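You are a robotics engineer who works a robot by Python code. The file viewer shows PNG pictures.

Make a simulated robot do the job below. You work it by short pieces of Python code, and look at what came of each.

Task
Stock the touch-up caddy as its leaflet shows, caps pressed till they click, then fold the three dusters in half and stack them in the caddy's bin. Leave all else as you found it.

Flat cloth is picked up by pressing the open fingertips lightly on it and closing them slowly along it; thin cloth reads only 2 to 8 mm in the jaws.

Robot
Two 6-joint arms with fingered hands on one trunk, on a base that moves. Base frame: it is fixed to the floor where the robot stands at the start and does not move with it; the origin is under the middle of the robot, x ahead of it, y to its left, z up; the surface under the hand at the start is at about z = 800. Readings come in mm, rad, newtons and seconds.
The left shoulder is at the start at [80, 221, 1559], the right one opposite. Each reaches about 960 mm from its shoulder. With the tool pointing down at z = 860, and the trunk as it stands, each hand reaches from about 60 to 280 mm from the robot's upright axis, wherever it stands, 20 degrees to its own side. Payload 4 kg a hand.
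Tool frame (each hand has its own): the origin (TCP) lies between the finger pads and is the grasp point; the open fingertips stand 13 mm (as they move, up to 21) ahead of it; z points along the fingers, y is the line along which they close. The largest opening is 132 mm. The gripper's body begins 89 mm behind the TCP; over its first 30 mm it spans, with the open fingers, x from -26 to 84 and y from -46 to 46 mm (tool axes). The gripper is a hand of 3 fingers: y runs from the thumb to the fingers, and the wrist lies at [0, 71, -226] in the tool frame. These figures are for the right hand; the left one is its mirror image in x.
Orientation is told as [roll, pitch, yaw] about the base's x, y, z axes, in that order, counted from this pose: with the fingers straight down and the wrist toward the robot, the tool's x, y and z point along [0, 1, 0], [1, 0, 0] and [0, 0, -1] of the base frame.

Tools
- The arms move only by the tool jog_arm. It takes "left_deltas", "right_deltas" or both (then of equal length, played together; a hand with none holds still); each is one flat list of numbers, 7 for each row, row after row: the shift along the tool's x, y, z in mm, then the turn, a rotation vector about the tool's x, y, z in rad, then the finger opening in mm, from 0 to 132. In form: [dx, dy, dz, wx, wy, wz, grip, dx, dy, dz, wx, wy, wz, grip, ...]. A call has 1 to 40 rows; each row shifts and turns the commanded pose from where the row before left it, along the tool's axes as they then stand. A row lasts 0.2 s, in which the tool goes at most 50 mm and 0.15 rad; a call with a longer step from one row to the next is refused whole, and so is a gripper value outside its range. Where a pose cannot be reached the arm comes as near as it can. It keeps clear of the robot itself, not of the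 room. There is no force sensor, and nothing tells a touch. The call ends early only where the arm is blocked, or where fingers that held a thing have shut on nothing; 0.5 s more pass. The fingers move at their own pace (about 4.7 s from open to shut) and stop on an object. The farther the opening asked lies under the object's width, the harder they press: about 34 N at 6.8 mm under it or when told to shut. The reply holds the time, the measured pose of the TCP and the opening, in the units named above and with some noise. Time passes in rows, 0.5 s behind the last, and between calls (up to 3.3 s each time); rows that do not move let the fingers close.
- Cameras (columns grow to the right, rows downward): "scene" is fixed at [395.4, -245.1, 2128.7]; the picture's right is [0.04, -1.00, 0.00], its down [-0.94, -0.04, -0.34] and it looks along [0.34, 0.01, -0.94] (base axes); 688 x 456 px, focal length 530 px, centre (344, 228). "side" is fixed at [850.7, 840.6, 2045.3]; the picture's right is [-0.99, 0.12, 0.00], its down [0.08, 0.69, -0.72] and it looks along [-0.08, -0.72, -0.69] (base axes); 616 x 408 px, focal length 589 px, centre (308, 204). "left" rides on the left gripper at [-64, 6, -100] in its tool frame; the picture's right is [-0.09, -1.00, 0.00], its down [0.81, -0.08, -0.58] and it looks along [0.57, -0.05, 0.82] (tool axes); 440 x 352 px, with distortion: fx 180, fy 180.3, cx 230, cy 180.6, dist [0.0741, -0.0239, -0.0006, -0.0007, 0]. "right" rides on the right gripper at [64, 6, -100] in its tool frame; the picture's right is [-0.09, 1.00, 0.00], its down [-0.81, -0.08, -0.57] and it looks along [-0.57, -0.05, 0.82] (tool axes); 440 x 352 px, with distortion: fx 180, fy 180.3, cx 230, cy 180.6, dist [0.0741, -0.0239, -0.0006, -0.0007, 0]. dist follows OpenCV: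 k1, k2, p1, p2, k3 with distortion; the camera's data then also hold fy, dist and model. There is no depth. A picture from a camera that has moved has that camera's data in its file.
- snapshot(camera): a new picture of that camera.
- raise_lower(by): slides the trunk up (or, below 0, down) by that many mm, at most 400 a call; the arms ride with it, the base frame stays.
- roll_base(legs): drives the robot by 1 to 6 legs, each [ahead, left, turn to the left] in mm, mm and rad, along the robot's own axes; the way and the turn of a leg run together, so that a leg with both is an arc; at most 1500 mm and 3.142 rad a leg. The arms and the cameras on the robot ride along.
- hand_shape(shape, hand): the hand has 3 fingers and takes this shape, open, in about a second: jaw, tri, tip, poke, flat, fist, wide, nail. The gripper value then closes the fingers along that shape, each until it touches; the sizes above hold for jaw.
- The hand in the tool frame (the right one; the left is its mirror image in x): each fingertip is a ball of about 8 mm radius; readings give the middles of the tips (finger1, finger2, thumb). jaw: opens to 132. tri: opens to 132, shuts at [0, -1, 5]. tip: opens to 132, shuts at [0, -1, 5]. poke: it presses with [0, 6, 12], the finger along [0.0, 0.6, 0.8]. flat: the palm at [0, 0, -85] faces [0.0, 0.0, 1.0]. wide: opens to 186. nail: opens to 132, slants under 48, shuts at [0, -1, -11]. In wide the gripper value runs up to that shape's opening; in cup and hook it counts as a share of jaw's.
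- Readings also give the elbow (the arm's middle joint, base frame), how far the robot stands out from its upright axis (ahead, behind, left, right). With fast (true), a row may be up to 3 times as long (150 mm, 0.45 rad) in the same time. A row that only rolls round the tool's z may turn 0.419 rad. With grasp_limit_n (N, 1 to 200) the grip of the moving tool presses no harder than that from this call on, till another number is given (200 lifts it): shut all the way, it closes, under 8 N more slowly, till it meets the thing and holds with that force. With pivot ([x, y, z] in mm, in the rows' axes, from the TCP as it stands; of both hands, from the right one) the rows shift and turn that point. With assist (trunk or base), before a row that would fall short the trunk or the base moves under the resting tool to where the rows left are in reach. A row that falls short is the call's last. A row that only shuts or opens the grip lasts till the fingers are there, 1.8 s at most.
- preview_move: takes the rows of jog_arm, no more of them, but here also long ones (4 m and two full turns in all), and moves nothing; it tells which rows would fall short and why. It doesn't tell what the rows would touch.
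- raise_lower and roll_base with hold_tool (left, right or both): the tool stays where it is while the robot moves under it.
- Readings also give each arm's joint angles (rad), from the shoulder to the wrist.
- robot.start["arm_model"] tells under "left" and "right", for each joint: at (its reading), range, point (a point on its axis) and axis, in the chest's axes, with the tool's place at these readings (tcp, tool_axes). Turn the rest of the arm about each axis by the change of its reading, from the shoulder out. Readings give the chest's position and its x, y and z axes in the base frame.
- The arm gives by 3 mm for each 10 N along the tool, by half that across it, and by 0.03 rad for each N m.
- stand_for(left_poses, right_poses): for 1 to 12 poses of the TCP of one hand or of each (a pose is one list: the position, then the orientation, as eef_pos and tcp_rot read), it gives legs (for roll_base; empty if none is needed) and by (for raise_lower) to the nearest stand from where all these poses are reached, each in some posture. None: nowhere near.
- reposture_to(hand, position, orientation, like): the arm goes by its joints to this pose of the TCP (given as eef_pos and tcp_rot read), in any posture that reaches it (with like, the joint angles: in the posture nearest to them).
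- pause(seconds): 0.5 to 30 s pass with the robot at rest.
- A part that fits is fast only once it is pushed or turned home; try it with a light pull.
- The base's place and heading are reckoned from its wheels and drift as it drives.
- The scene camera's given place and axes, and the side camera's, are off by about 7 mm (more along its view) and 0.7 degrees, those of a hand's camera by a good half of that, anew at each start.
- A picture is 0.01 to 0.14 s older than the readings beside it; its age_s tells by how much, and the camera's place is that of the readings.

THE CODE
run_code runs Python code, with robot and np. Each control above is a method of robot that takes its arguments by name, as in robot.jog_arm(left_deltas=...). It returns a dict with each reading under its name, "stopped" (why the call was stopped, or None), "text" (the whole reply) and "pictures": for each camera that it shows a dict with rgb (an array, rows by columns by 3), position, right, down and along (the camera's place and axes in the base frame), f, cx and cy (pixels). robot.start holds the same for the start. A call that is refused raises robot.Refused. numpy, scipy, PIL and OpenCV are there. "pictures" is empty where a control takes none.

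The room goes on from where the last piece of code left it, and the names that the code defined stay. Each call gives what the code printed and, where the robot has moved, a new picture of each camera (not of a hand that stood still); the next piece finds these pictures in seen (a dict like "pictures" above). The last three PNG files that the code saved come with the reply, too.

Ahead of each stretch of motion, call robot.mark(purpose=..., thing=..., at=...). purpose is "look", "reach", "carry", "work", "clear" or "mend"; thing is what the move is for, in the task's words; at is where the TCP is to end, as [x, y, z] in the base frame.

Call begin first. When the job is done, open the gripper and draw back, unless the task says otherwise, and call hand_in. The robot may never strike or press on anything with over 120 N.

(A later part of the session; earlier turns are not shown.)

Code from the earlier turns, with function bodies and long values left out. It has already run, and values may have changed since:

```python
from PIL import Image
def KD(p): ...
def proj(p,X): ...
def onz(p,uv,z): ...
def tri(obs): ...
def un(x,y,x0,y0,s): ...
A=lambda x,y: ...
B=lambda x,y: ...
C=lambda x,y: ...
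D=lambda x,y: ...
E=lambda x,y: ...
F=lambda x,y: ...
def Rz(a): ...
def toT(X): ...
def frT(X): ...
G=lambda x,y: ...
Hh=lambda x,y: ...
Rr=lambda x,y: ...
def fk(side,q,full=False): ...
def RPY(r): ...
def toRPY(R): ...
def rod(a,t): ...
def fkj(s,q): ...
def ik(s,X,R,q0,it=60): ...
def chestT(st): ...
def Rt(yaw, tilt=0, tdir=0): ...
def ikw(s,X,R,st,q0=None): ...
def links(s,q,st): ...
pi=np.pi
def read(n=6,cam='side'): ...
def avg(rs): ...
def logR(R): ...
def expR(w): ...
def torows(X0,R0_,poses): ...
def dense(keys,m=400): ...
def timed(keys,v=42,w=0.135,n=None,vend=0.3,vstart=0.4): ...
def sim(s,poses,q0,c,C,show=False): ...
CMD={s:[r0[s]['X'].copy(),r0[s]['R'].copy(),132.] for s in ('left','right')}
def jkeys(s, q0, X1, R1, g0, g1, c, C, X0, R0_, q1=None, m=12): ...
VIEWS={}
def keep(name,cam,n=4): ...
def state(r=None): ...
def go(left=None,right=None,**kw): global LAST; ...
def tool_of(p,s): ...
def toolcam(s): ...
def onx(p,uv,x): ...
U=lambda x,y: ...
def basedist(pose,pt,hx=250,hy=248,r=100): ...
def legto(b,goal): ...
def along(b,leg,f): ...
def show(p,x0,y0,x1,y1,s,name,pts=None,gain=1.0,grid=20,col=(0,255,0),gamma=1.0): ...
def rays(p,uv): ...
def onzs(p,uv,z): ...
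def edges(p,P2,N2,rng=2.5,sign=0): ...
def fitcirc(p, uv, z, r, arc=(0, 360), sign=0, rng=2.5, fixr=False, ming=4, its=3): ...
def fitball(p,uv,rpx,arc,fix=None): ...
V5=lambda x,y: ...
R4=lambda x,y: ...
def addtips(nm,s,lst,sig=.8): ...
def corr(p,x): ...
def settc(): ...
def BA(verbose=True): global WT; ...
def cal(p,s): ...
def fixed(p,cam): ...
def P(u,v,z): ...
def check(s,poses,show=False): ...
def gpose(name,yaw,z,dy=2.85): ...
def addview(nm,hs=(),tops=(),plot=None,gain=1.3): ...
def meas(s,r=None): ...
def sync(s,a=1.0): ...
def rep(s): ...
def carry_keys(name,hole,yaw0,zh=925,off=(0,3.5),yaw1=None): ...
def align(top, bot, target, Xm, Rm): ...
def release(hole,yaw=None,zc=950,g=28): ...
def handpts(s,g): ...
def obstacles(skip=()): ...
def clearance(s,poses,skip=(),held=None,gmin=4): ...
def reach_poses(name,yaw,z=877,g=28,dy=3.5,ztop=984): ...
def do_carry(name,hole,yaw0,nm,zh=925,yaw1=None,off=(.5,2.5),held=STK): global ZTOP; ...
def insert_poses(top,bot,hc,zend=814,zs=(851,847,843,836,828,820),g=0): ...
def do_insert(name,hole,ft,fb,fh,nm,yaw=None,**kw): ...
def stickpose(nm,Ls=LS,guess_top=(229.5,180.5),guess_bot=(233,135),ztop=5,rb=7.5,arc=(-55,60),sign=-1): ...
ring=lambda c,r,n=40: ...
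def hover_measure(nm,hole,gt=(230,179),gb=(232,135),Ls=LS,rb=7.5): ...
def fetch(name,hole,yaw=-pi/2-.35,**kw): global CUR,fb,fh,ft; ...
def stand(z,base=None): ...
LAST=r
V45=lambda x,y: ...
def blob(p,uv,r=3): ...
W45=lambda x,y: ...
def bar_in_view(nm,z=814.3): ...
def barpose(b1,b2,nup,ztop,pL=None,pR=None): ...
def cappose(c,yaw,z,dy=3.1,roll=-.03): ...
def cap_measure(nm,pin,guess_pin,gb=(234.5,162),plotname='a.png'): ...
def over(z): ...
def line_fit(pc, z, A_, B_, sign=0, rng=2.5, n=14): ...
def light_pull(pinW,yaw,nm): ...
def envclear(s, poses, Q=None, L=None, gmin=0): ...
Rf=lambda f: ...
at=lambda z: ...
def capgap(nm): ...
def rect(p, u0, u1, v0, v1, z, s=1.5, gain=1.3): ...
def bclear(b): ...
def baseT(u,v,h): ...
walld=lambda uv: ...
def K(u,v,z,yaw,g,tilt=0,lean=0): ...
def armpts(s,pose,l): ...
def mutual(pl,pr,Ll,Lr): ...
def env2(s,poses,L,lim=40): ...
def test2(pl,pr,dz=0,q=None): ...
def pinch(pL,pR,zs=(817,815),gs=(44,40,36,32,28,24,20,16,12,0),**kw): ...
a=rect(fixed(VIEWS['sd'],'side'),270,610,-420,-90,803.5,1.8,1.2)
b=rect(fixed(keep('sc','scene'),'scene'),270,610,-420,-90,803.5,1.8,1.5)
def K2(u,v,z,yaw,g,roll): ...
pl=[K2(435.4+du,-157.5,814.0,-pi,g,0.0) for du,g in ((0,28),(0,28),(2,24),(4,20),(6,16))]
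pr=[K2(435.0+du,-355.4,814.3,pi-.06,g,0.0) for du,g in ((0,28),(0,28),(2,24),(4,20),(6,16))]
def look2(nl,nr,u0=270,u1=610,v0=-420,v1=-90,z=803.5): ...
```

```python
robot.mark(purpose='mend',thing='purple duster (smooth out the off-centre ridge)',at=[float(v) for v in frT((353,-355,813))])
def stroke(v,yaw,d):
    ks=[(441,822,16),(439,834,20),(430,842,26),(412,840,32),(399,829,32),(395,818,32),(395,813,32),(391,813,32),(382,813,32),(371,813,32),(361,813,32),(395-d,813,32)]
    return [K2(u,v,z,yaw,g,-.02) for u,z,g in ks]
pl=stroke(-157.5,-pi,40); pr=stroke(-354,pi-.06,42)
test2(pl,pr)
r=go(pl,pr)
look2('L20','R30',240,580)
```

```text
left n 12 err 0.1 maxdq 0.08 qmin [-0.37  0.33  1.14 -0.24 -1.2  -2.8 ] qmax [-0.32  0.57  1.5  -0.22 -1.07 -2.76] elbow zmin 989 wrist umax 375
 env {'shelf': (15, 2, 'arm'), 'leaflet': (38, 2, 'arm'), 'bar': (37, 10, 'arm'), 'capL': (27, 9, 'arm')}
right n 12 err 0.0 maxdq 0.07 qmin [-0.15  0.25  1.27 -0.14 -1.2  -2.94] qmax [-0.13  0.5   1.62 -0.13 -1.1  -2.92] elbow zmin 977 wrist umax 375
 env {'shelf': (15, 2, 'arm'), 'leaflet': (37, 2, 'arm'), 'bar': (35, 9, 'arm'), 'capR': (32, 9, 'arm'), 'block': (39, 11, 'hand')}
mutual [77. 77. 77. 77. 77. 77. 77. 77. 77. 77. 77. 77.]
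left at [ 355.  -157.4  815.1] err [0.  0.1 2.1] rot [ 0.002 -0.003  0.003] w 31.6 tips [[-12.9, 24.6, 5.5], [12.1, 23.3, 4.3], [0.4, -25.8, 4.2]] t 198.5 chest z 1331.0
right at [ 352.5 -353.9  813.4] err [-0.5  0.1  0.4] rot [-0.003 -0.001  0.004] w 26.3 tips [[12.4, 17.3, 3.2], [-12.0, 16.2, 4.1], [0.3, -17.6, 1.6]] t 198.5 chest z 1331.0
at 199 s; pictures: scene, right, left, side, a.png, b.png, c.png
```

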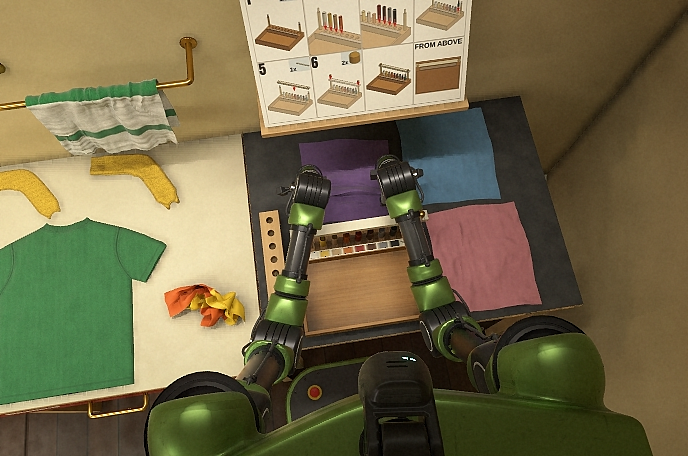

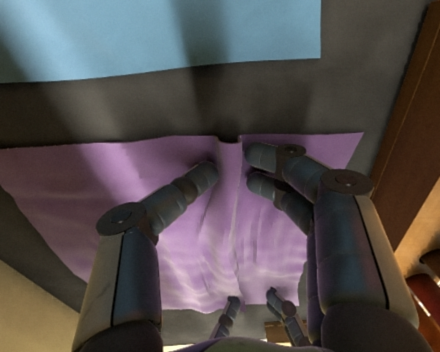

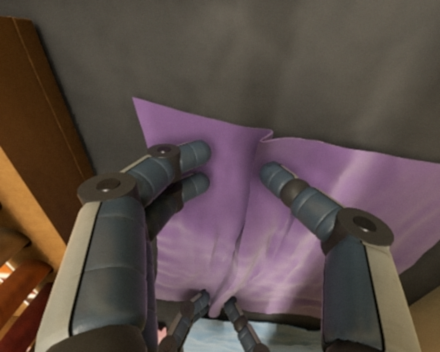

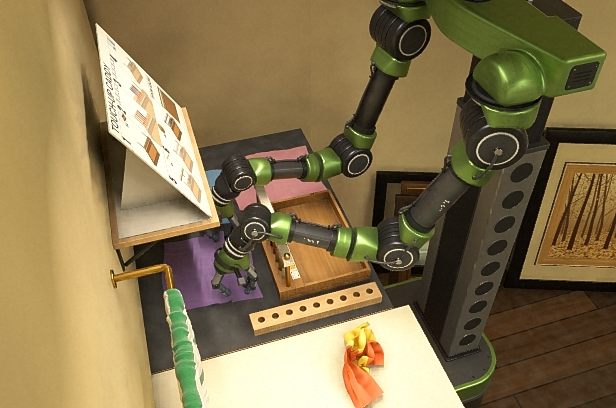

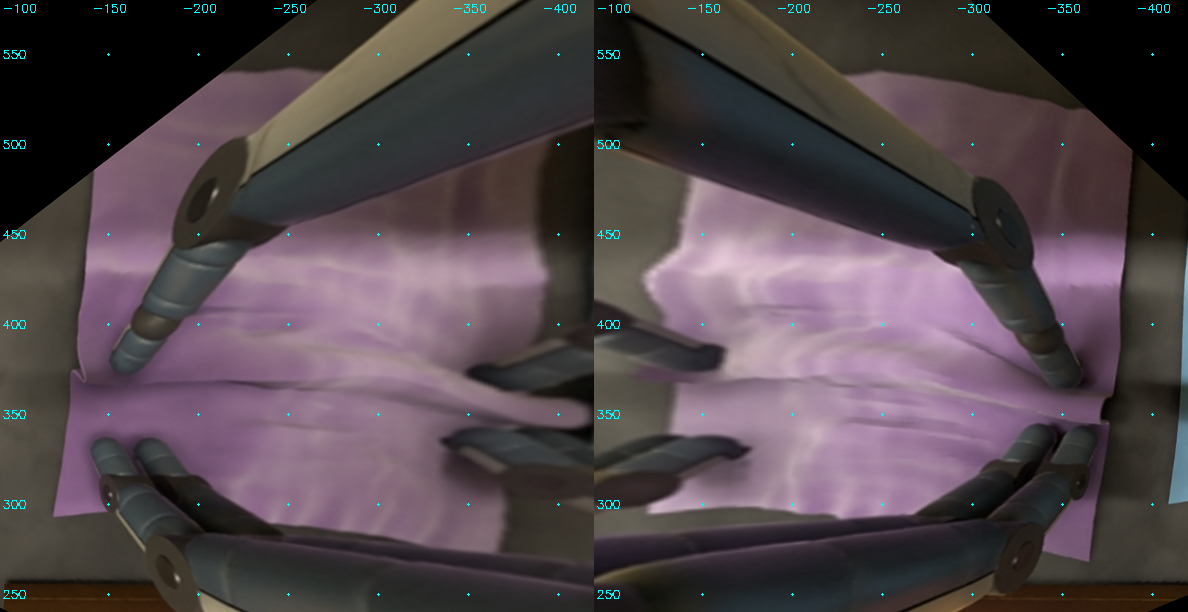

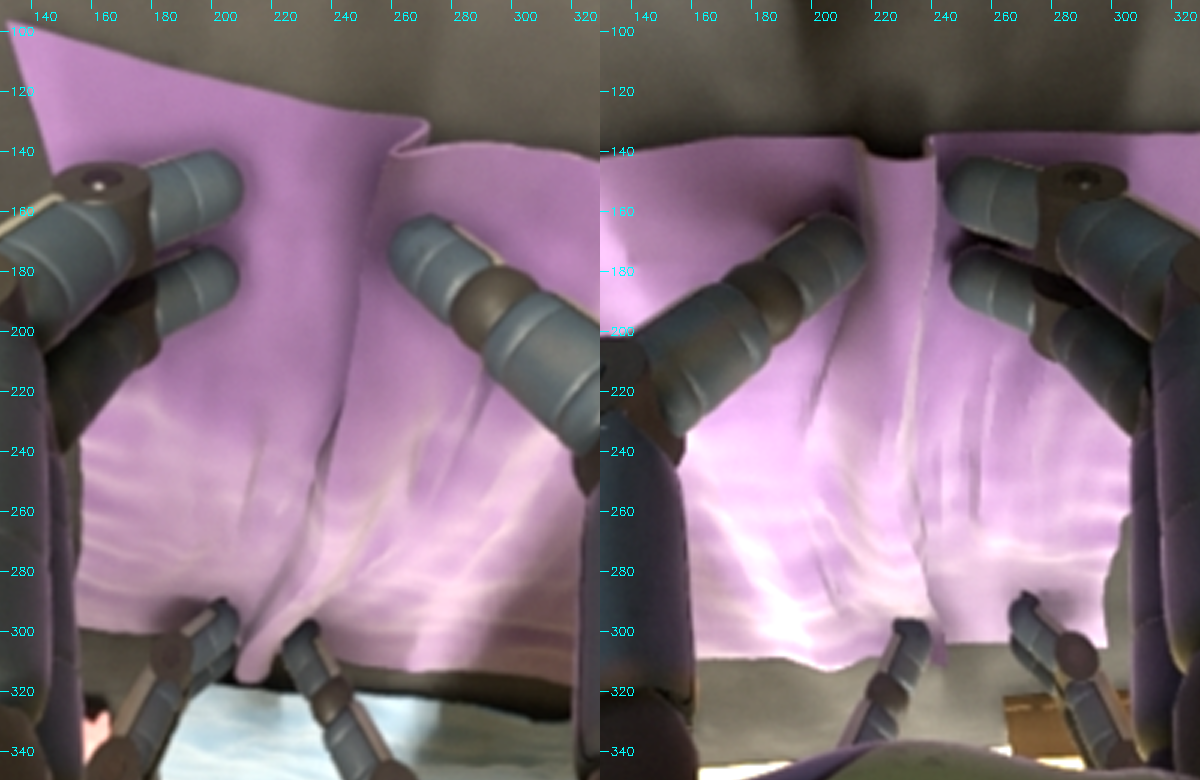

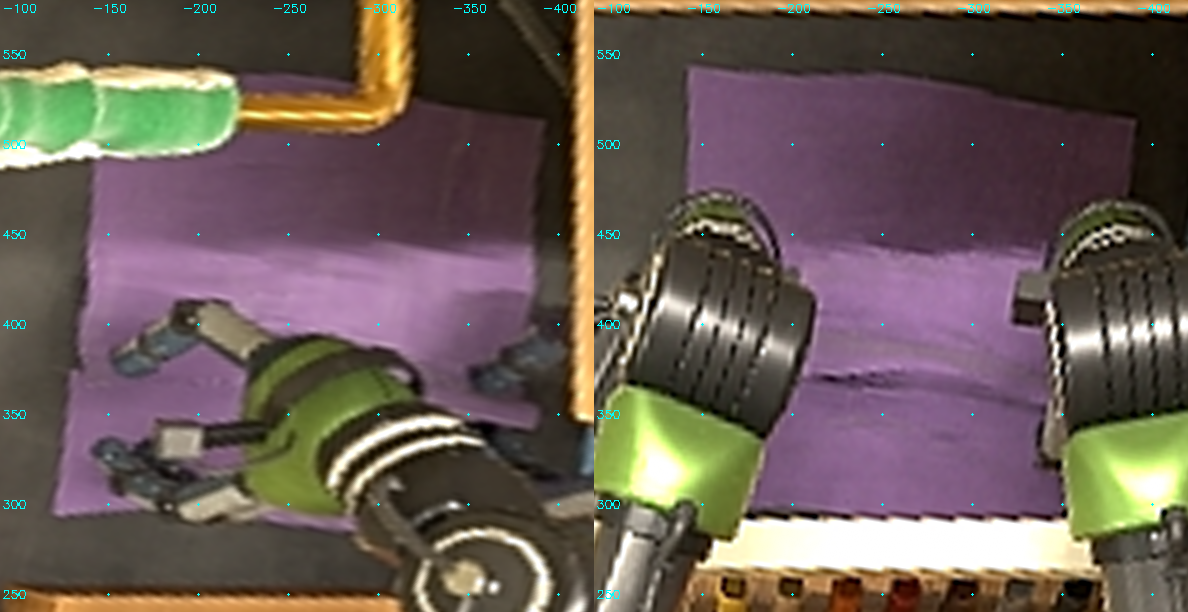

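```python
robot.mark(purpose='reach',thing='purple duster (both ends of its midline)',at=[float(v) for v in frT((390,-356,820))])
pl=[K2(u,v,z,-pi+y,g,-.03) for u,v,z,y,g in [(355,-157.5,821,0,36),(358,-157.5,835,-.01,38),(374,-158,843,-.04,35),(394,-159,840,-.07,31),(407,-160,829,-.09,28),(407,-160,820,-.09,28)]]
pr=[K2(u,v,z,pi+y,g,-.03) for u,v,z,y,g in [(353,-354,821,-.06,36),(355,-354,836,-.07,38),(369,-355,845,-.08,35),(388,-356,842,-.1,31),(397,-357,830,-.11,28),(392,-356.5,820,-.11,28)]]
test2(pl,pr)
r=go(pl,pr)
look2('L21','R31',240,580)
```

```text
left n 6 err 0.0 maxdq 0.09 qmin [-0.37  0.34  1.29 -0.24 -1.25 -2.89] qmax [-0.33  0.48  1.52 -0.16 -1.12 -2.77] elbow zmin 991 wrist umax 343
 env {'shelf': (30, 3, 'arm'), 'capL': (33, 5, 'arm')}
right n 6 err 0.0 maxdq 0.08 qmin [-0.15  0.26  1.47 -0.17 -1.28 -2.93] qmax [-0.13  0.39  1.64 -0.14 -1.19 -2.88] elbow zmin 979 wrist umax 334
 env {'shelf': (32, 3, 'arm'), 'capR': (36, 5, 'arm')}
mutual [77. 77. 79. 79. 80. 80.]
left at [ 407.4 -160.8  819.8] err [ 0.4 -0.8 -0.2] rot [0.002 0.001 0.006] w 27.4 tips [[-12.2, 22.3, 5.5], [11.6, 20.8, 4.9], [0.1, -22.6, 4.4]] t 201.3 chest z 1330.9
right at [ 392.5 -356.6  819.2] err [ 0.5 -0.1 -0.8] rot [-0.001  0.005 -0.002] w 28.3 tips [[12.1, 22.2, 4.8], [-11.3, 22.1, 4.8], [-0.3, -23.3, 4.7]] t 201.3 chest z 1330.9
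at 201 s; pictures: scene, right, left, side, a.png, b.png, c.png
```

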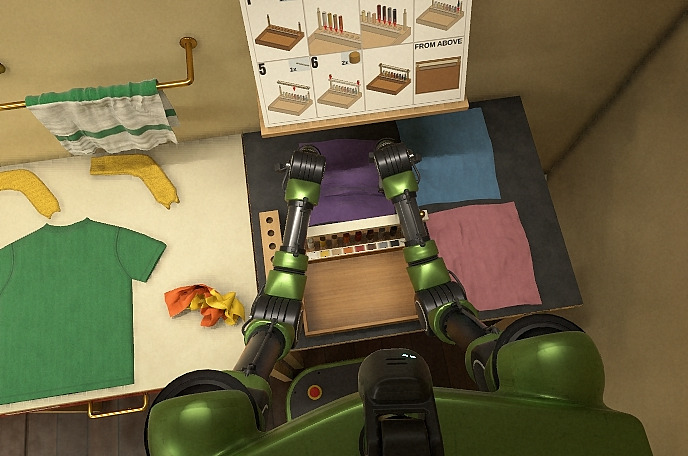

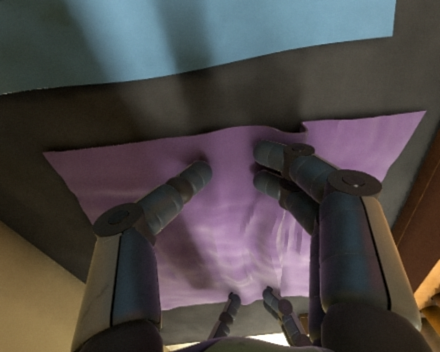

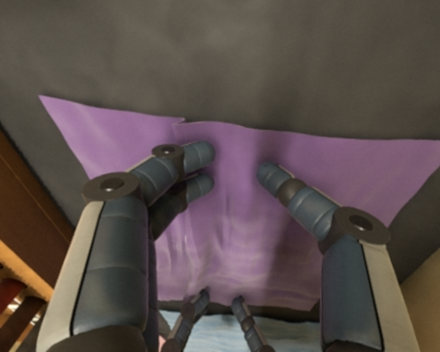

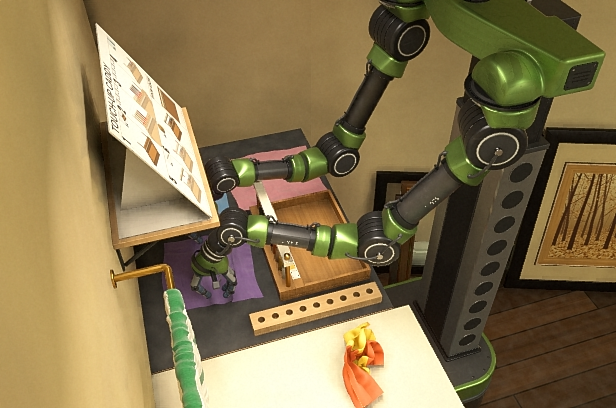

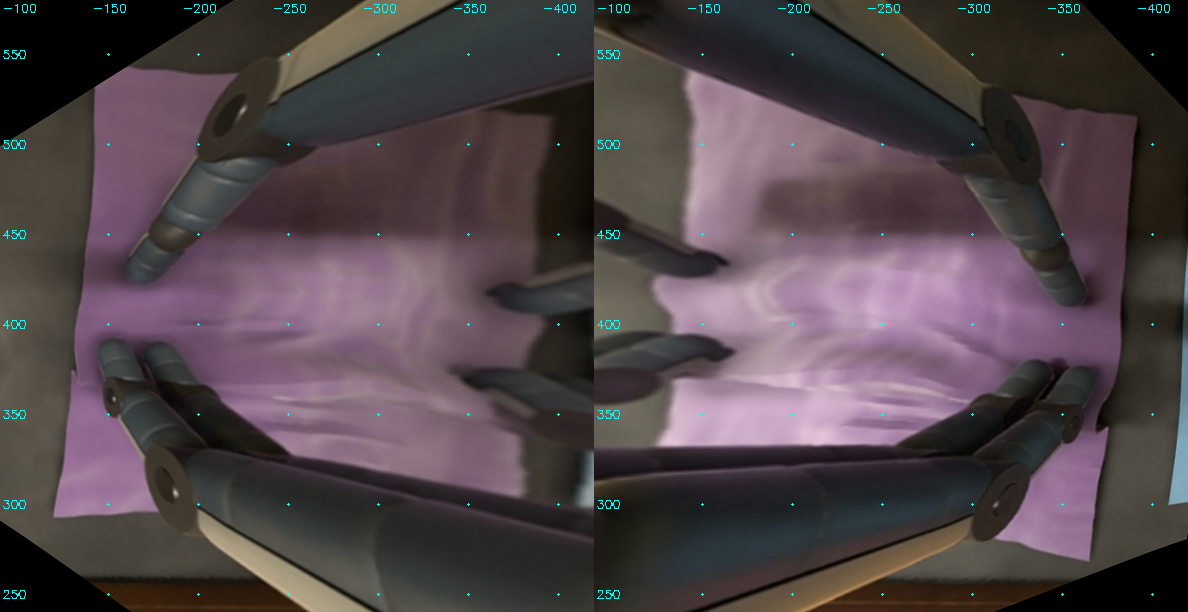

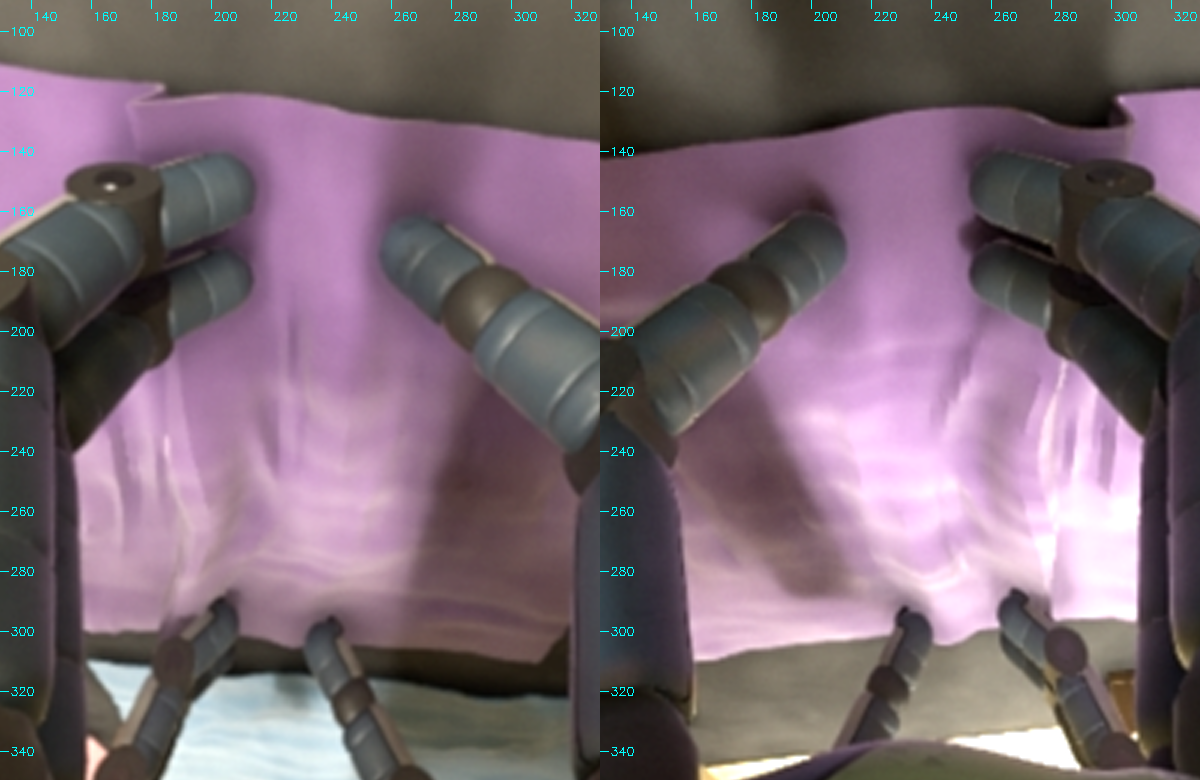

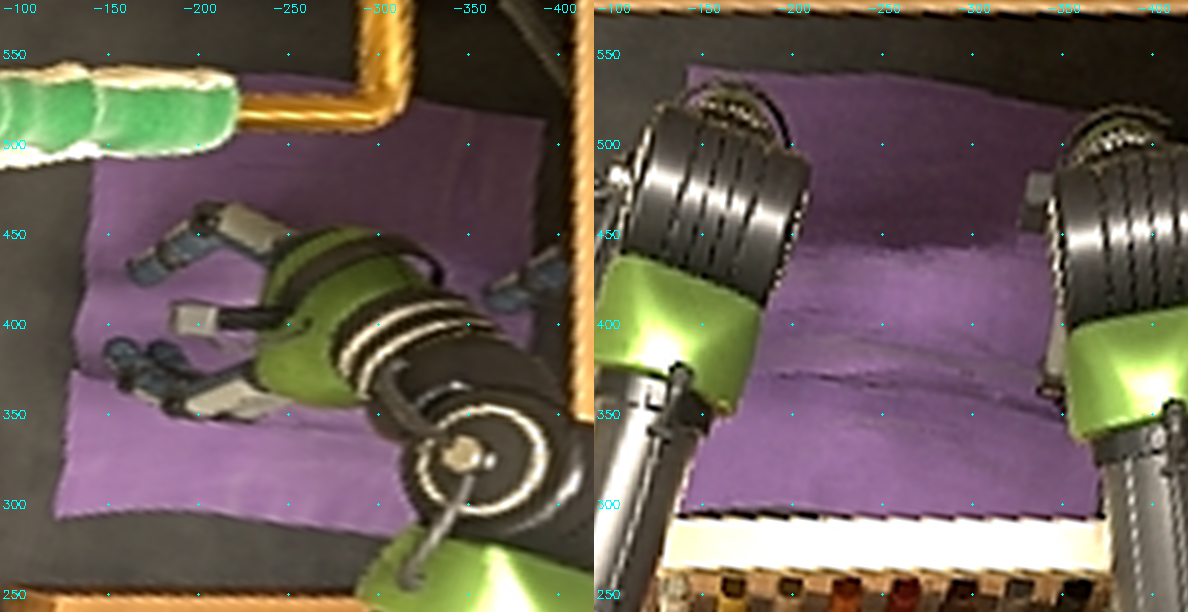

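```python
robot.mark(purpose='reach',thing='purple duster (pinch its midline)',at=[float(v) for v in frT((370,-355,813.5))])
def pinch1(u,v,yaw,g,back,zp=813.5,roll=-.02,n=5,pre=()):
    d=Rz(yaw)[:2,0]  # toward the two fingers
    out=list(pre)+[K2(u,v,zp,yaw,g,roll),K2(u,v,zp,yaw,g,roll)]
    out+=[K2(u+d[0]*back*f,v+d[1]*back*f,zp,yaw,0,roll) for f in np.linspace(0,1,n+1)[1:]]
    return out+[out[-1]]*2
pl=pinch1(404.5,-160,-pi-.09,28,14,pre=[K2(404.5,-160,818,-pi-.09,28,-.02)])
pr=pinch1(383,-356,pi-.11,28,14,pre=[K2(383.5,-356,819,pi-.11,28,-.02)])
r=go(pl,pr,grasp_limit_n=15)
look2('L22','R32',240,580)
```

```text
left at [ 391.8 -159.4  813.9] err [ 1.3 -0.7  0.4] rot [ 0.     0.001 -0.003] w 6.2 tips [[-12.6, -4.7, 0.7], [11.2, -2.9, 2.3], [-0.4, -13.9, 1.0]] t 203.8 chest z 1330.8
right at [ 370.1 -354.7  813.1] err [ 1.  -0.2 -0.4] rot [-0.002  0.001 -0.004] w 11.8 tips [[11.7, -2.5, 2.0], [-11.9, -5.6, 1.6], [-0.1, -20.9, 1.2]] t 203.8 chest z 1330.8
at 204 s; pictures: scene, right, left, side, a.png, b.png, c.png
```

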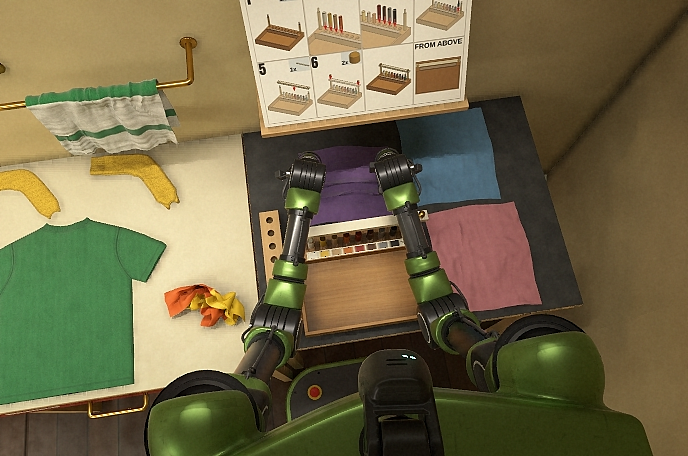

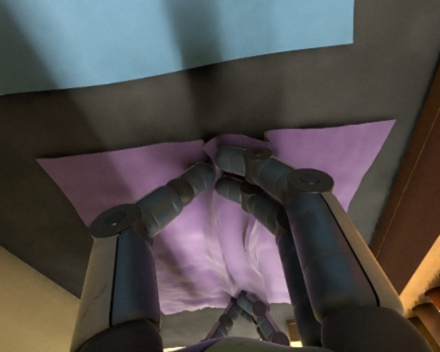

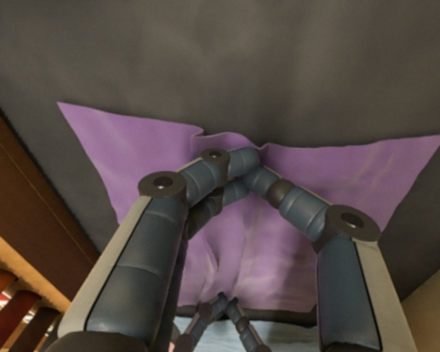

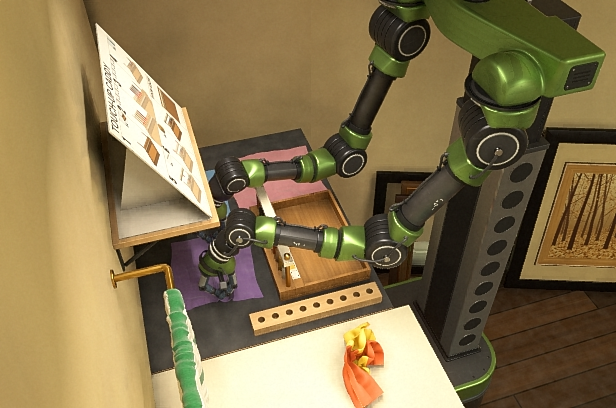

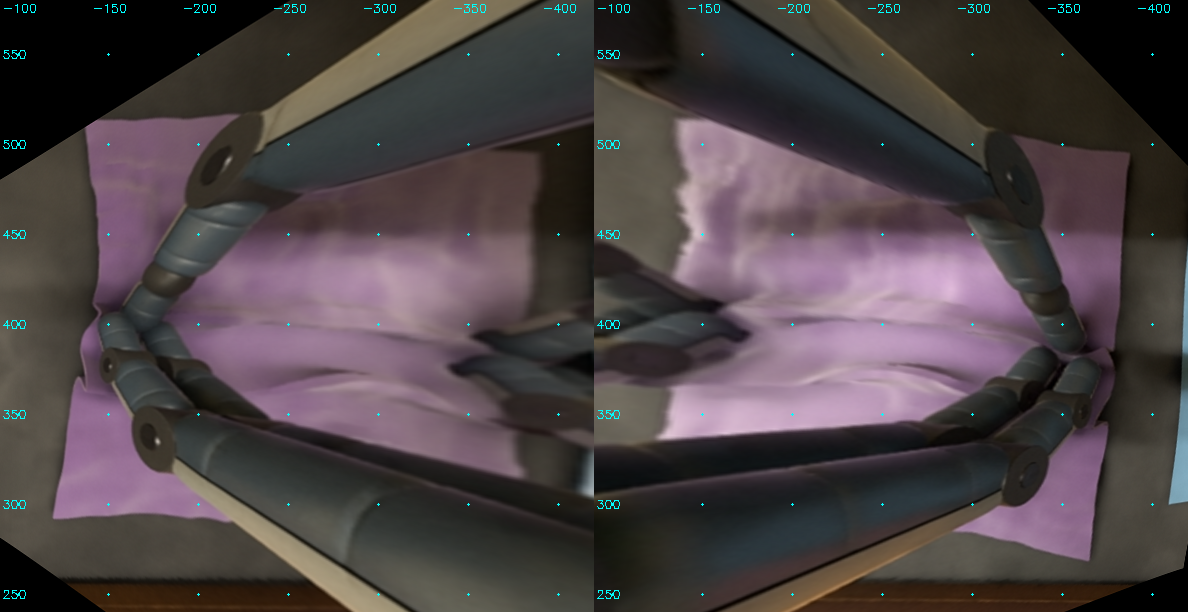

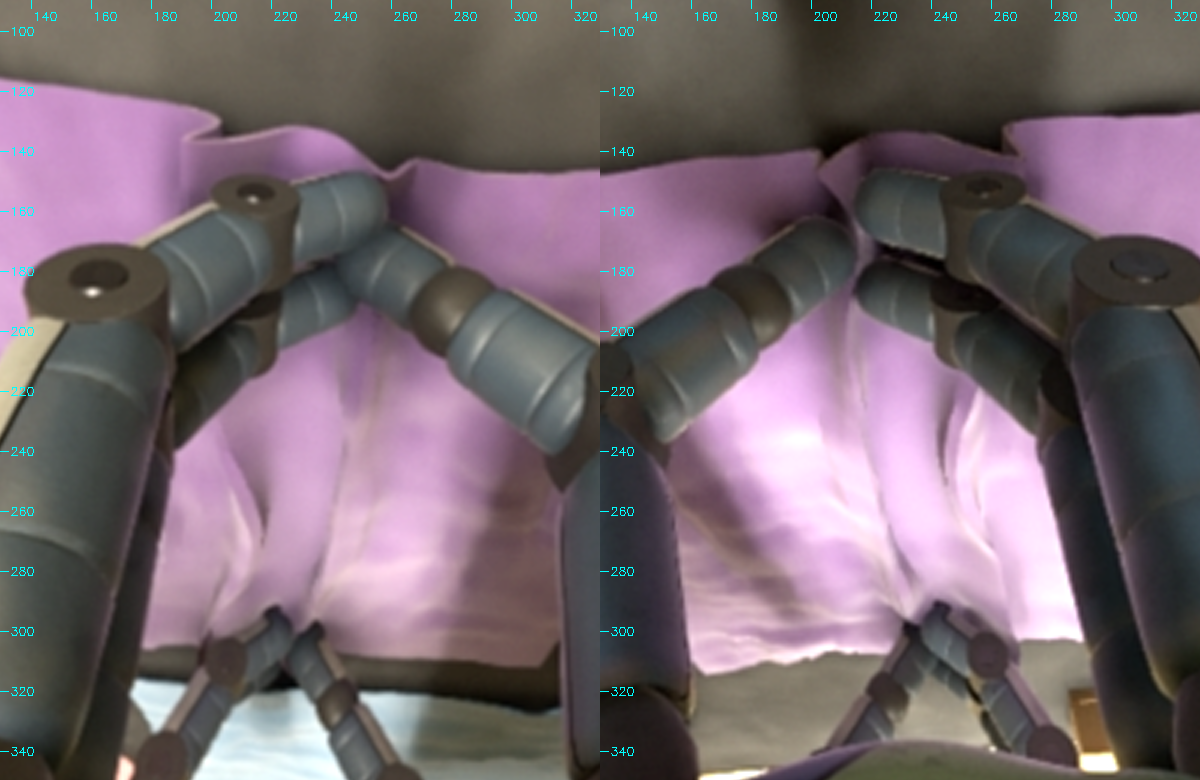

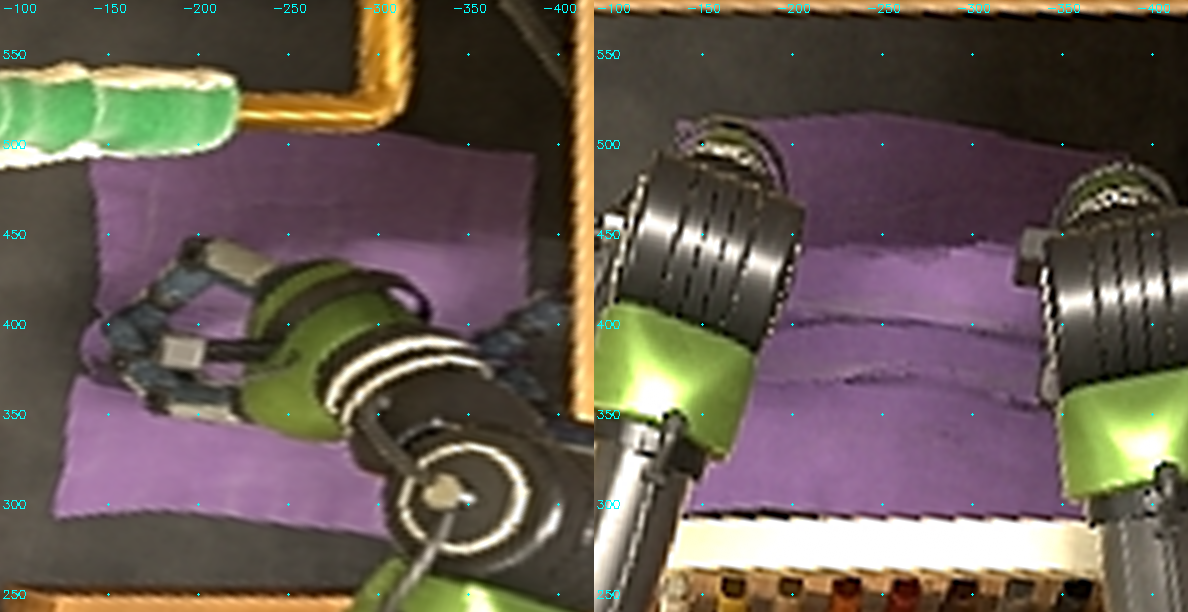

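```python
robot.mark(purpose='work',thing='purple duster (lift it by the midline so it folds)',at=[float(v) for v in frT((350,-354,870))])
pl=[K2(u,-158.7,z,-pi+y,0,-.02) for u,z,y in [(390,819,-.09),(387,828,-.08),(381,841,-.07),(373,855,-.06),(366,866,-.05)]]
pr=[K2(u,-354.5,z,pi+y,0,-.02) for u,z,y in [(369,819,-.11),(368,828,-.11),(365,841,-.11),(360,855,-.11),(355,866,-.11)]]
test2(pl,pr)
r=go(pl,pr)
def look3(nl,nr):
    keep(nl,'left'); keep(nr,'right')
    a=show(VIEWS[nl],80,40,380,350,2,'b.png',gain=1.3); b=show(VIEWS[nr],80,40,380,350,2,'b.png',gain=1.3); Image.fromarray(np.hstack([a,b])).save('b.png')
    a=show(keep('sd','side'),150,170,390,340,3,'c.png',gain=1.2); b=show(keep('sc','scene'),270,170,470,340,3,'c.png',gain=1.4); Image.fromarray(np.hstack([a,b])).save('c.png')
look3('L23','R33')
```

```text
left n 5 err 0.0 maxdq 0.06 qmin [-0.36  0.39  1.38 -0.2  -1.31 -2.88] qmax [-0.34  0.42  1.57 -0.17 -1.14 -2.85] elbow zmin 998 wrist umax 324
 env {'shelf': (35, 4, 'arm'), 'capL': (33, 0, 'arm')}
right n 5 err 0.0 maxdq 0.05 qmin [-0.15  0.29  1.57 -0.18 -1.35 -2.89] qmax [-0.15  0.3   1.71 -0.17 -1.21 -2.87] elbow zmin 983 wrist umax 303
 env {'bar': (39, 0, 'arm'), 'capR': (37, 0, 'arm')}
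mutual [80. 79. 78. 77. 76.]
left at [ 366.3 -159.2  865.2] err [ 0.3 -0.5 -0.8] rot [-0.    -0.001  0.001] w 3.9 tips [[-12.5, -1.1, 2.8], [11.9, -1.3, 4.0], [-0.2, -12.3, 2.0]] t 205.6 chest z 1330.9
right at [ 355.  -354.1  865.4] err [ 0.   0.4 -0.6] rot [-0.001  0.006 -0.002] w 10.1 tips [[12.0, -3.7, 1.8], [-11.9, -5.6, 1.6], [-0.2, -21.5, 1.8]] t 205.6 chest z 1330.9
at 206 s; pictures: scene, right, left, side, b.png, c.png
```

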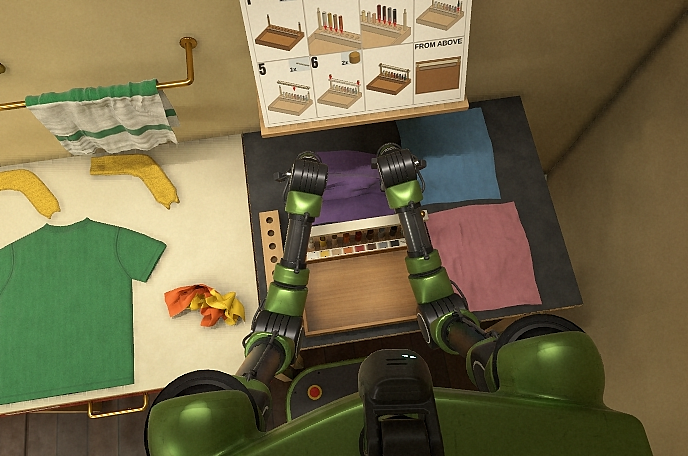

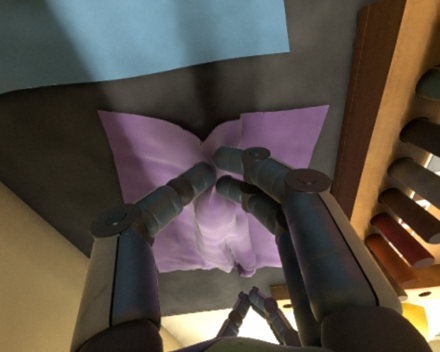

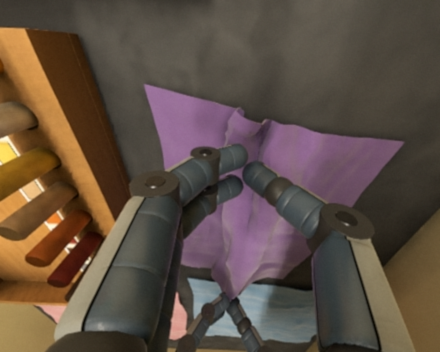

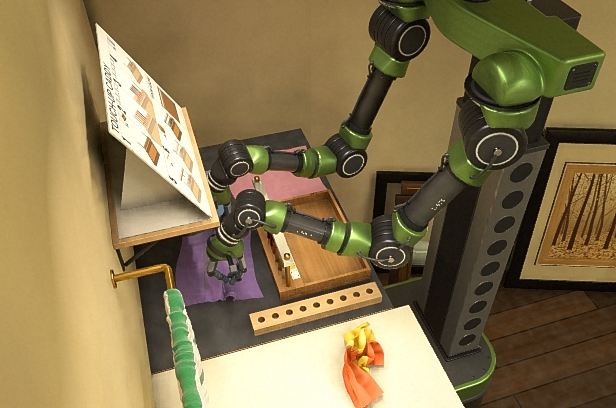

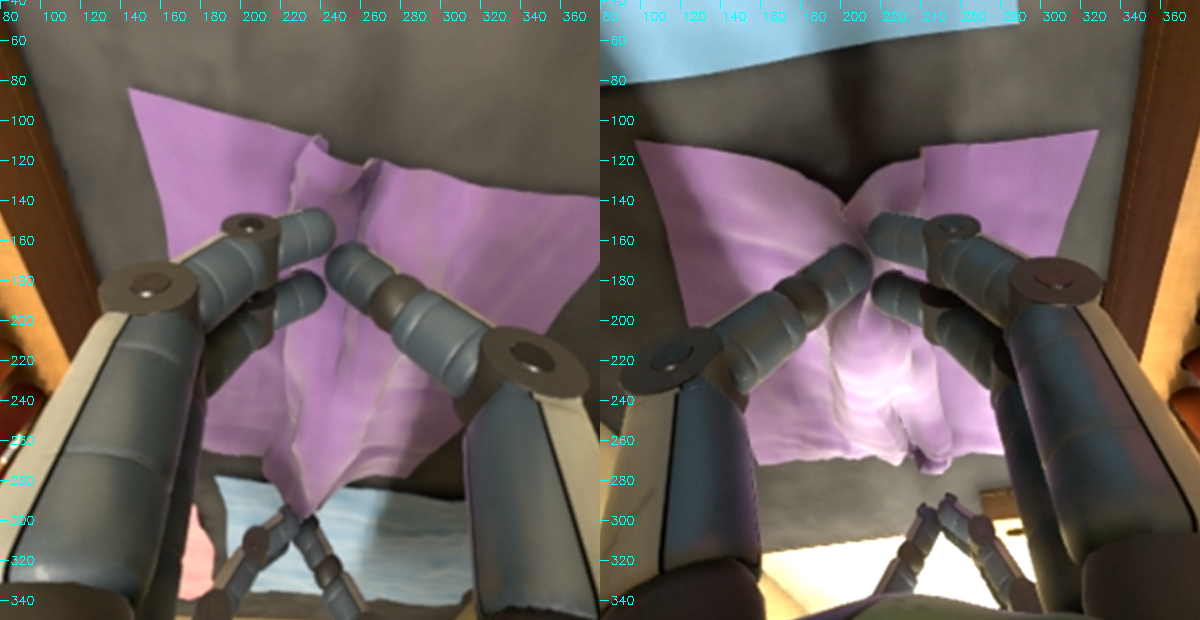

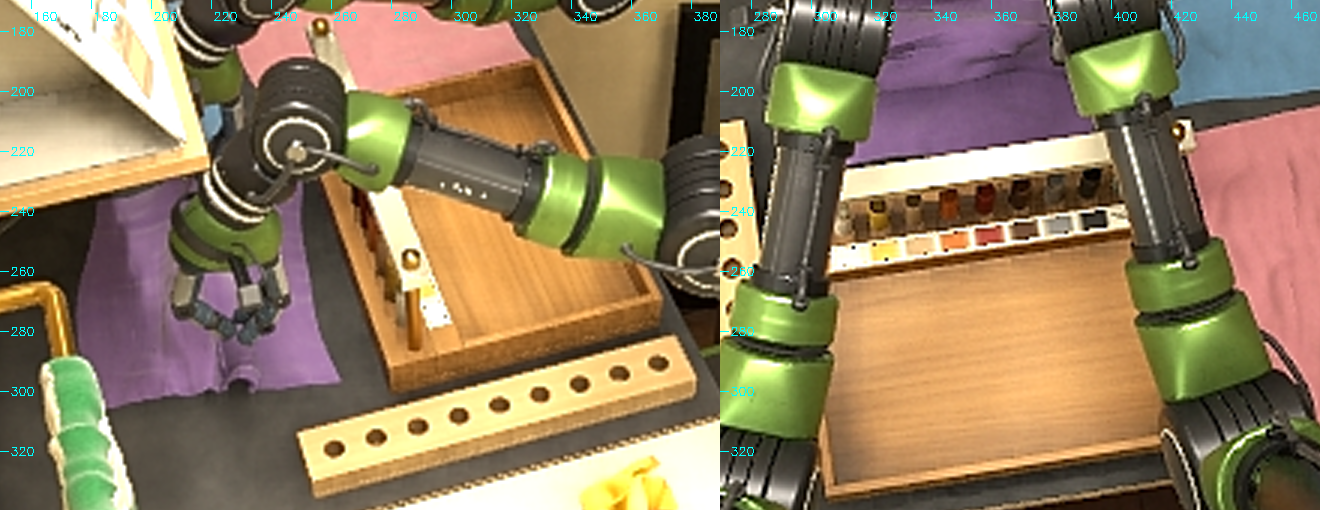

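```python
a=rect(cal(VIEWS['L23'],'left'),260,540,-330,-90,803.5,2.4,1.2); b=rect(fixed(VIEWS['sd'],'side'),260,540,-330,-90,803.5,2.4,1.2)
Image.fromarray(np.hstack([a,b])).save('a.png')
a=show(VIEWS['L23'],200,85,300,175,7,'b.png',gain=1.3,grid=10); b=show(VIEWS['R33'],180,220,280,310,7,'b.png',gain=1.2,grid=10); Image.fromarray(np.hstack([a,b])).save('b.png')
show(VIEWS['sd'],165,225,275,320,9,'c.png',gain=1.3,grid=10)
```

```text
at 206 s; pictures: a.png, b.png, c.png
```

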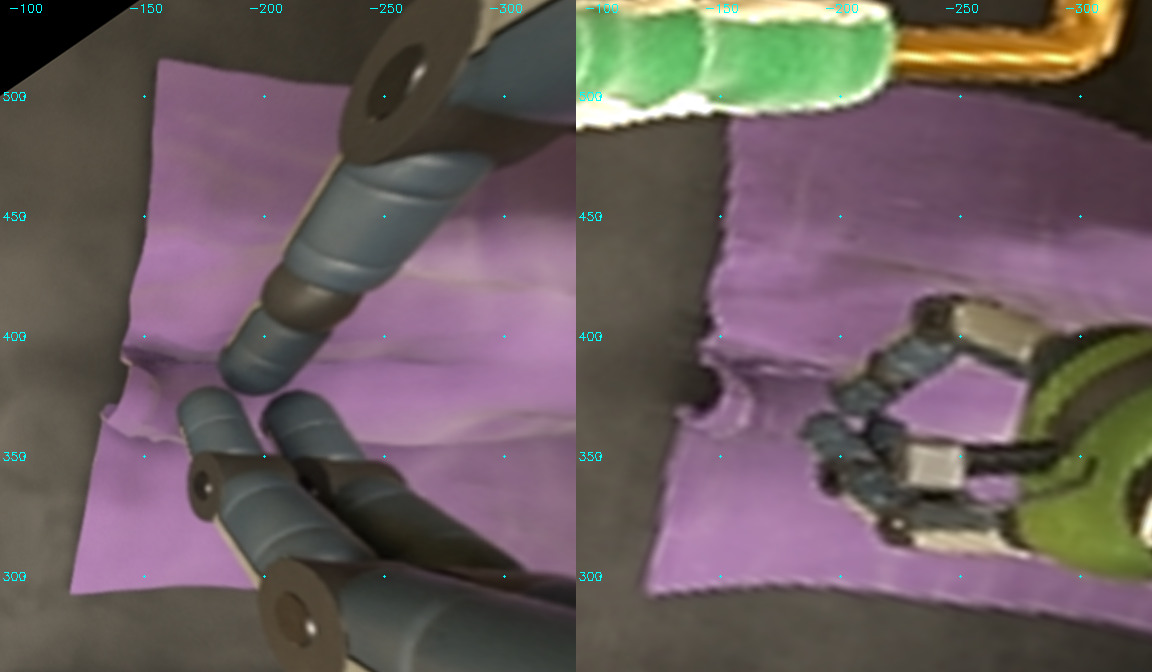

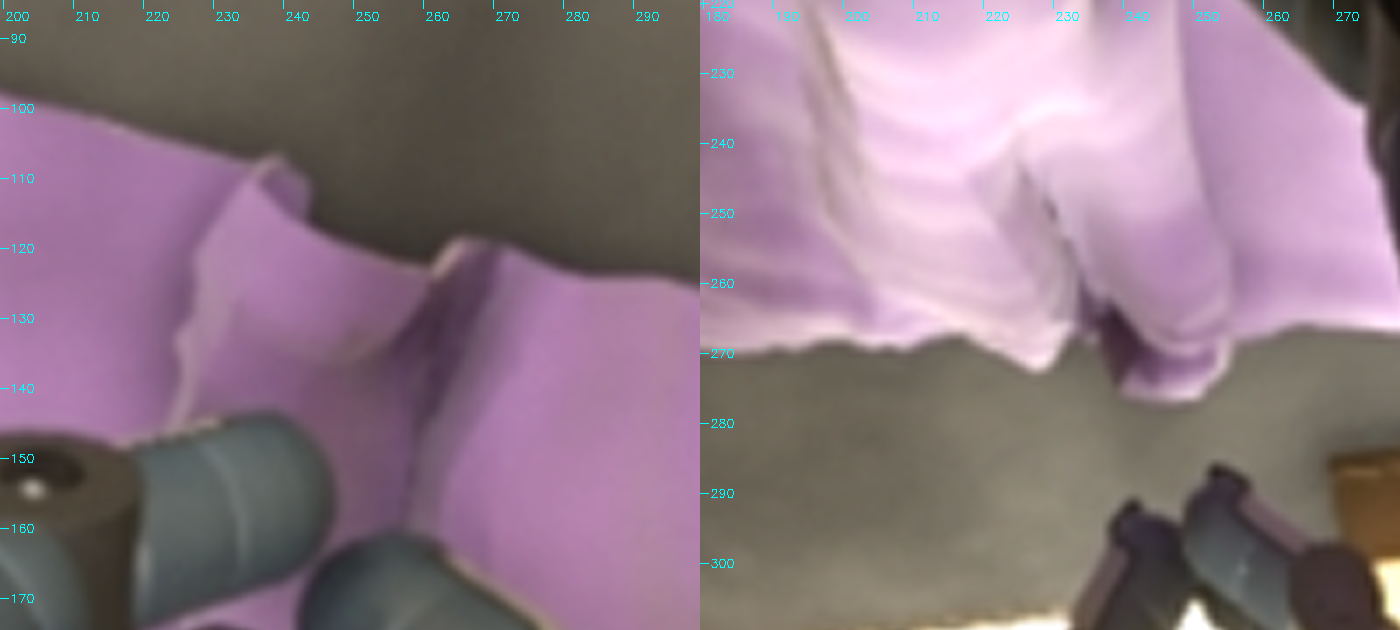

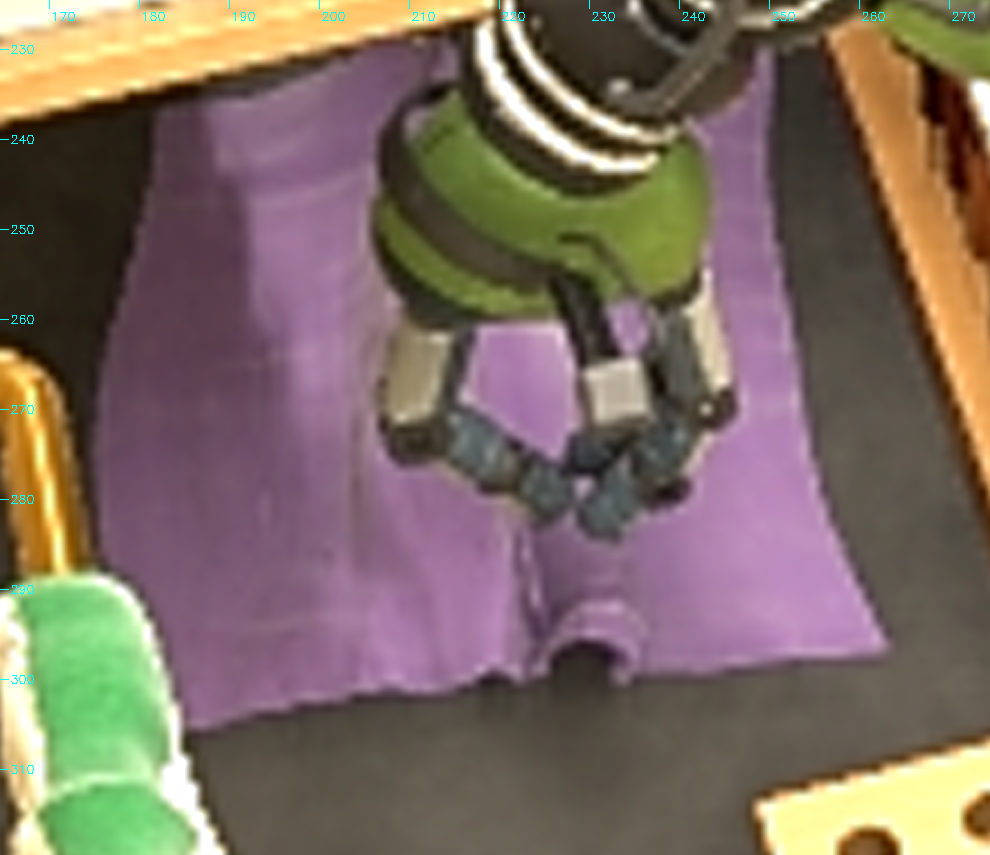

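```python
robot.mark(purpose='mend',thing='purple duster (smooth the left side flat)',at=[float(v) for v in frT((380,-165,813))])
y=-pi-.12
pl=[K2(u,v,z,y,g,.005) for u,v,z,g in [(369,-160,863,52),(373,-162,858,52),(376,-163,853,52),(378,-164,849,52),(379,-165,846,52),(380,-165,843,52),(380,-165,840,52),(380,-165,836,52),(380,-165,829,52),(380,-165,820,52),(380,-165,813,52),(380,-165,812.8,52),(380,-165,812.8,82),(380,-165,812.8,111)]]
Q,L=check('left',pl); env2('left',pl,L)
r=go(pl,None)
def lookL(nl,s='left',u0=260,u1=560,v0=-330,v1=-90):
    keep(nl,s); a=rect(cal(VIEWS[nl],s),u0,u1,v0,v1,803,2.4,1.2); b=rect(fixed(keep('sd','side'),'side'),u0,u1,v0,v1,803,2.4,1.2)
    Image.fromarray(np.hstack([a,b])).save('a.png'); show(VIEWS[nl],40,60,440,260,3,'b.png',gain=1.3)
lookL('L24')
```

```text
left n 14 err 0.1 maxdq 0.07 qmin [-0.35  0.38  1.42 -0.16 -1.27 -2.92] qmax [-0.35  0.39  1.58 -0.15 -1.12 -2.89] elbow zmin 996 wrist umax 309
 env {'shelf': (39, 1, 'arm'), 'bar': (37, 11, 'arm'), 'capL': (25, 11, 'arm')}
left at [ 380.4 -166.   816.2] err [ 0.4 -1.   3.4] rot [-0.002  0.002  0.001] w 106.6 tips [[-12.3, 61.4, 7.6], [11.4, 56.4, 7.5], [0.5, -51.1, 7.2]] t 209.9 chest z 1331.1
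at 210 s; pictures: scene, left, side, a.png, b.png
```

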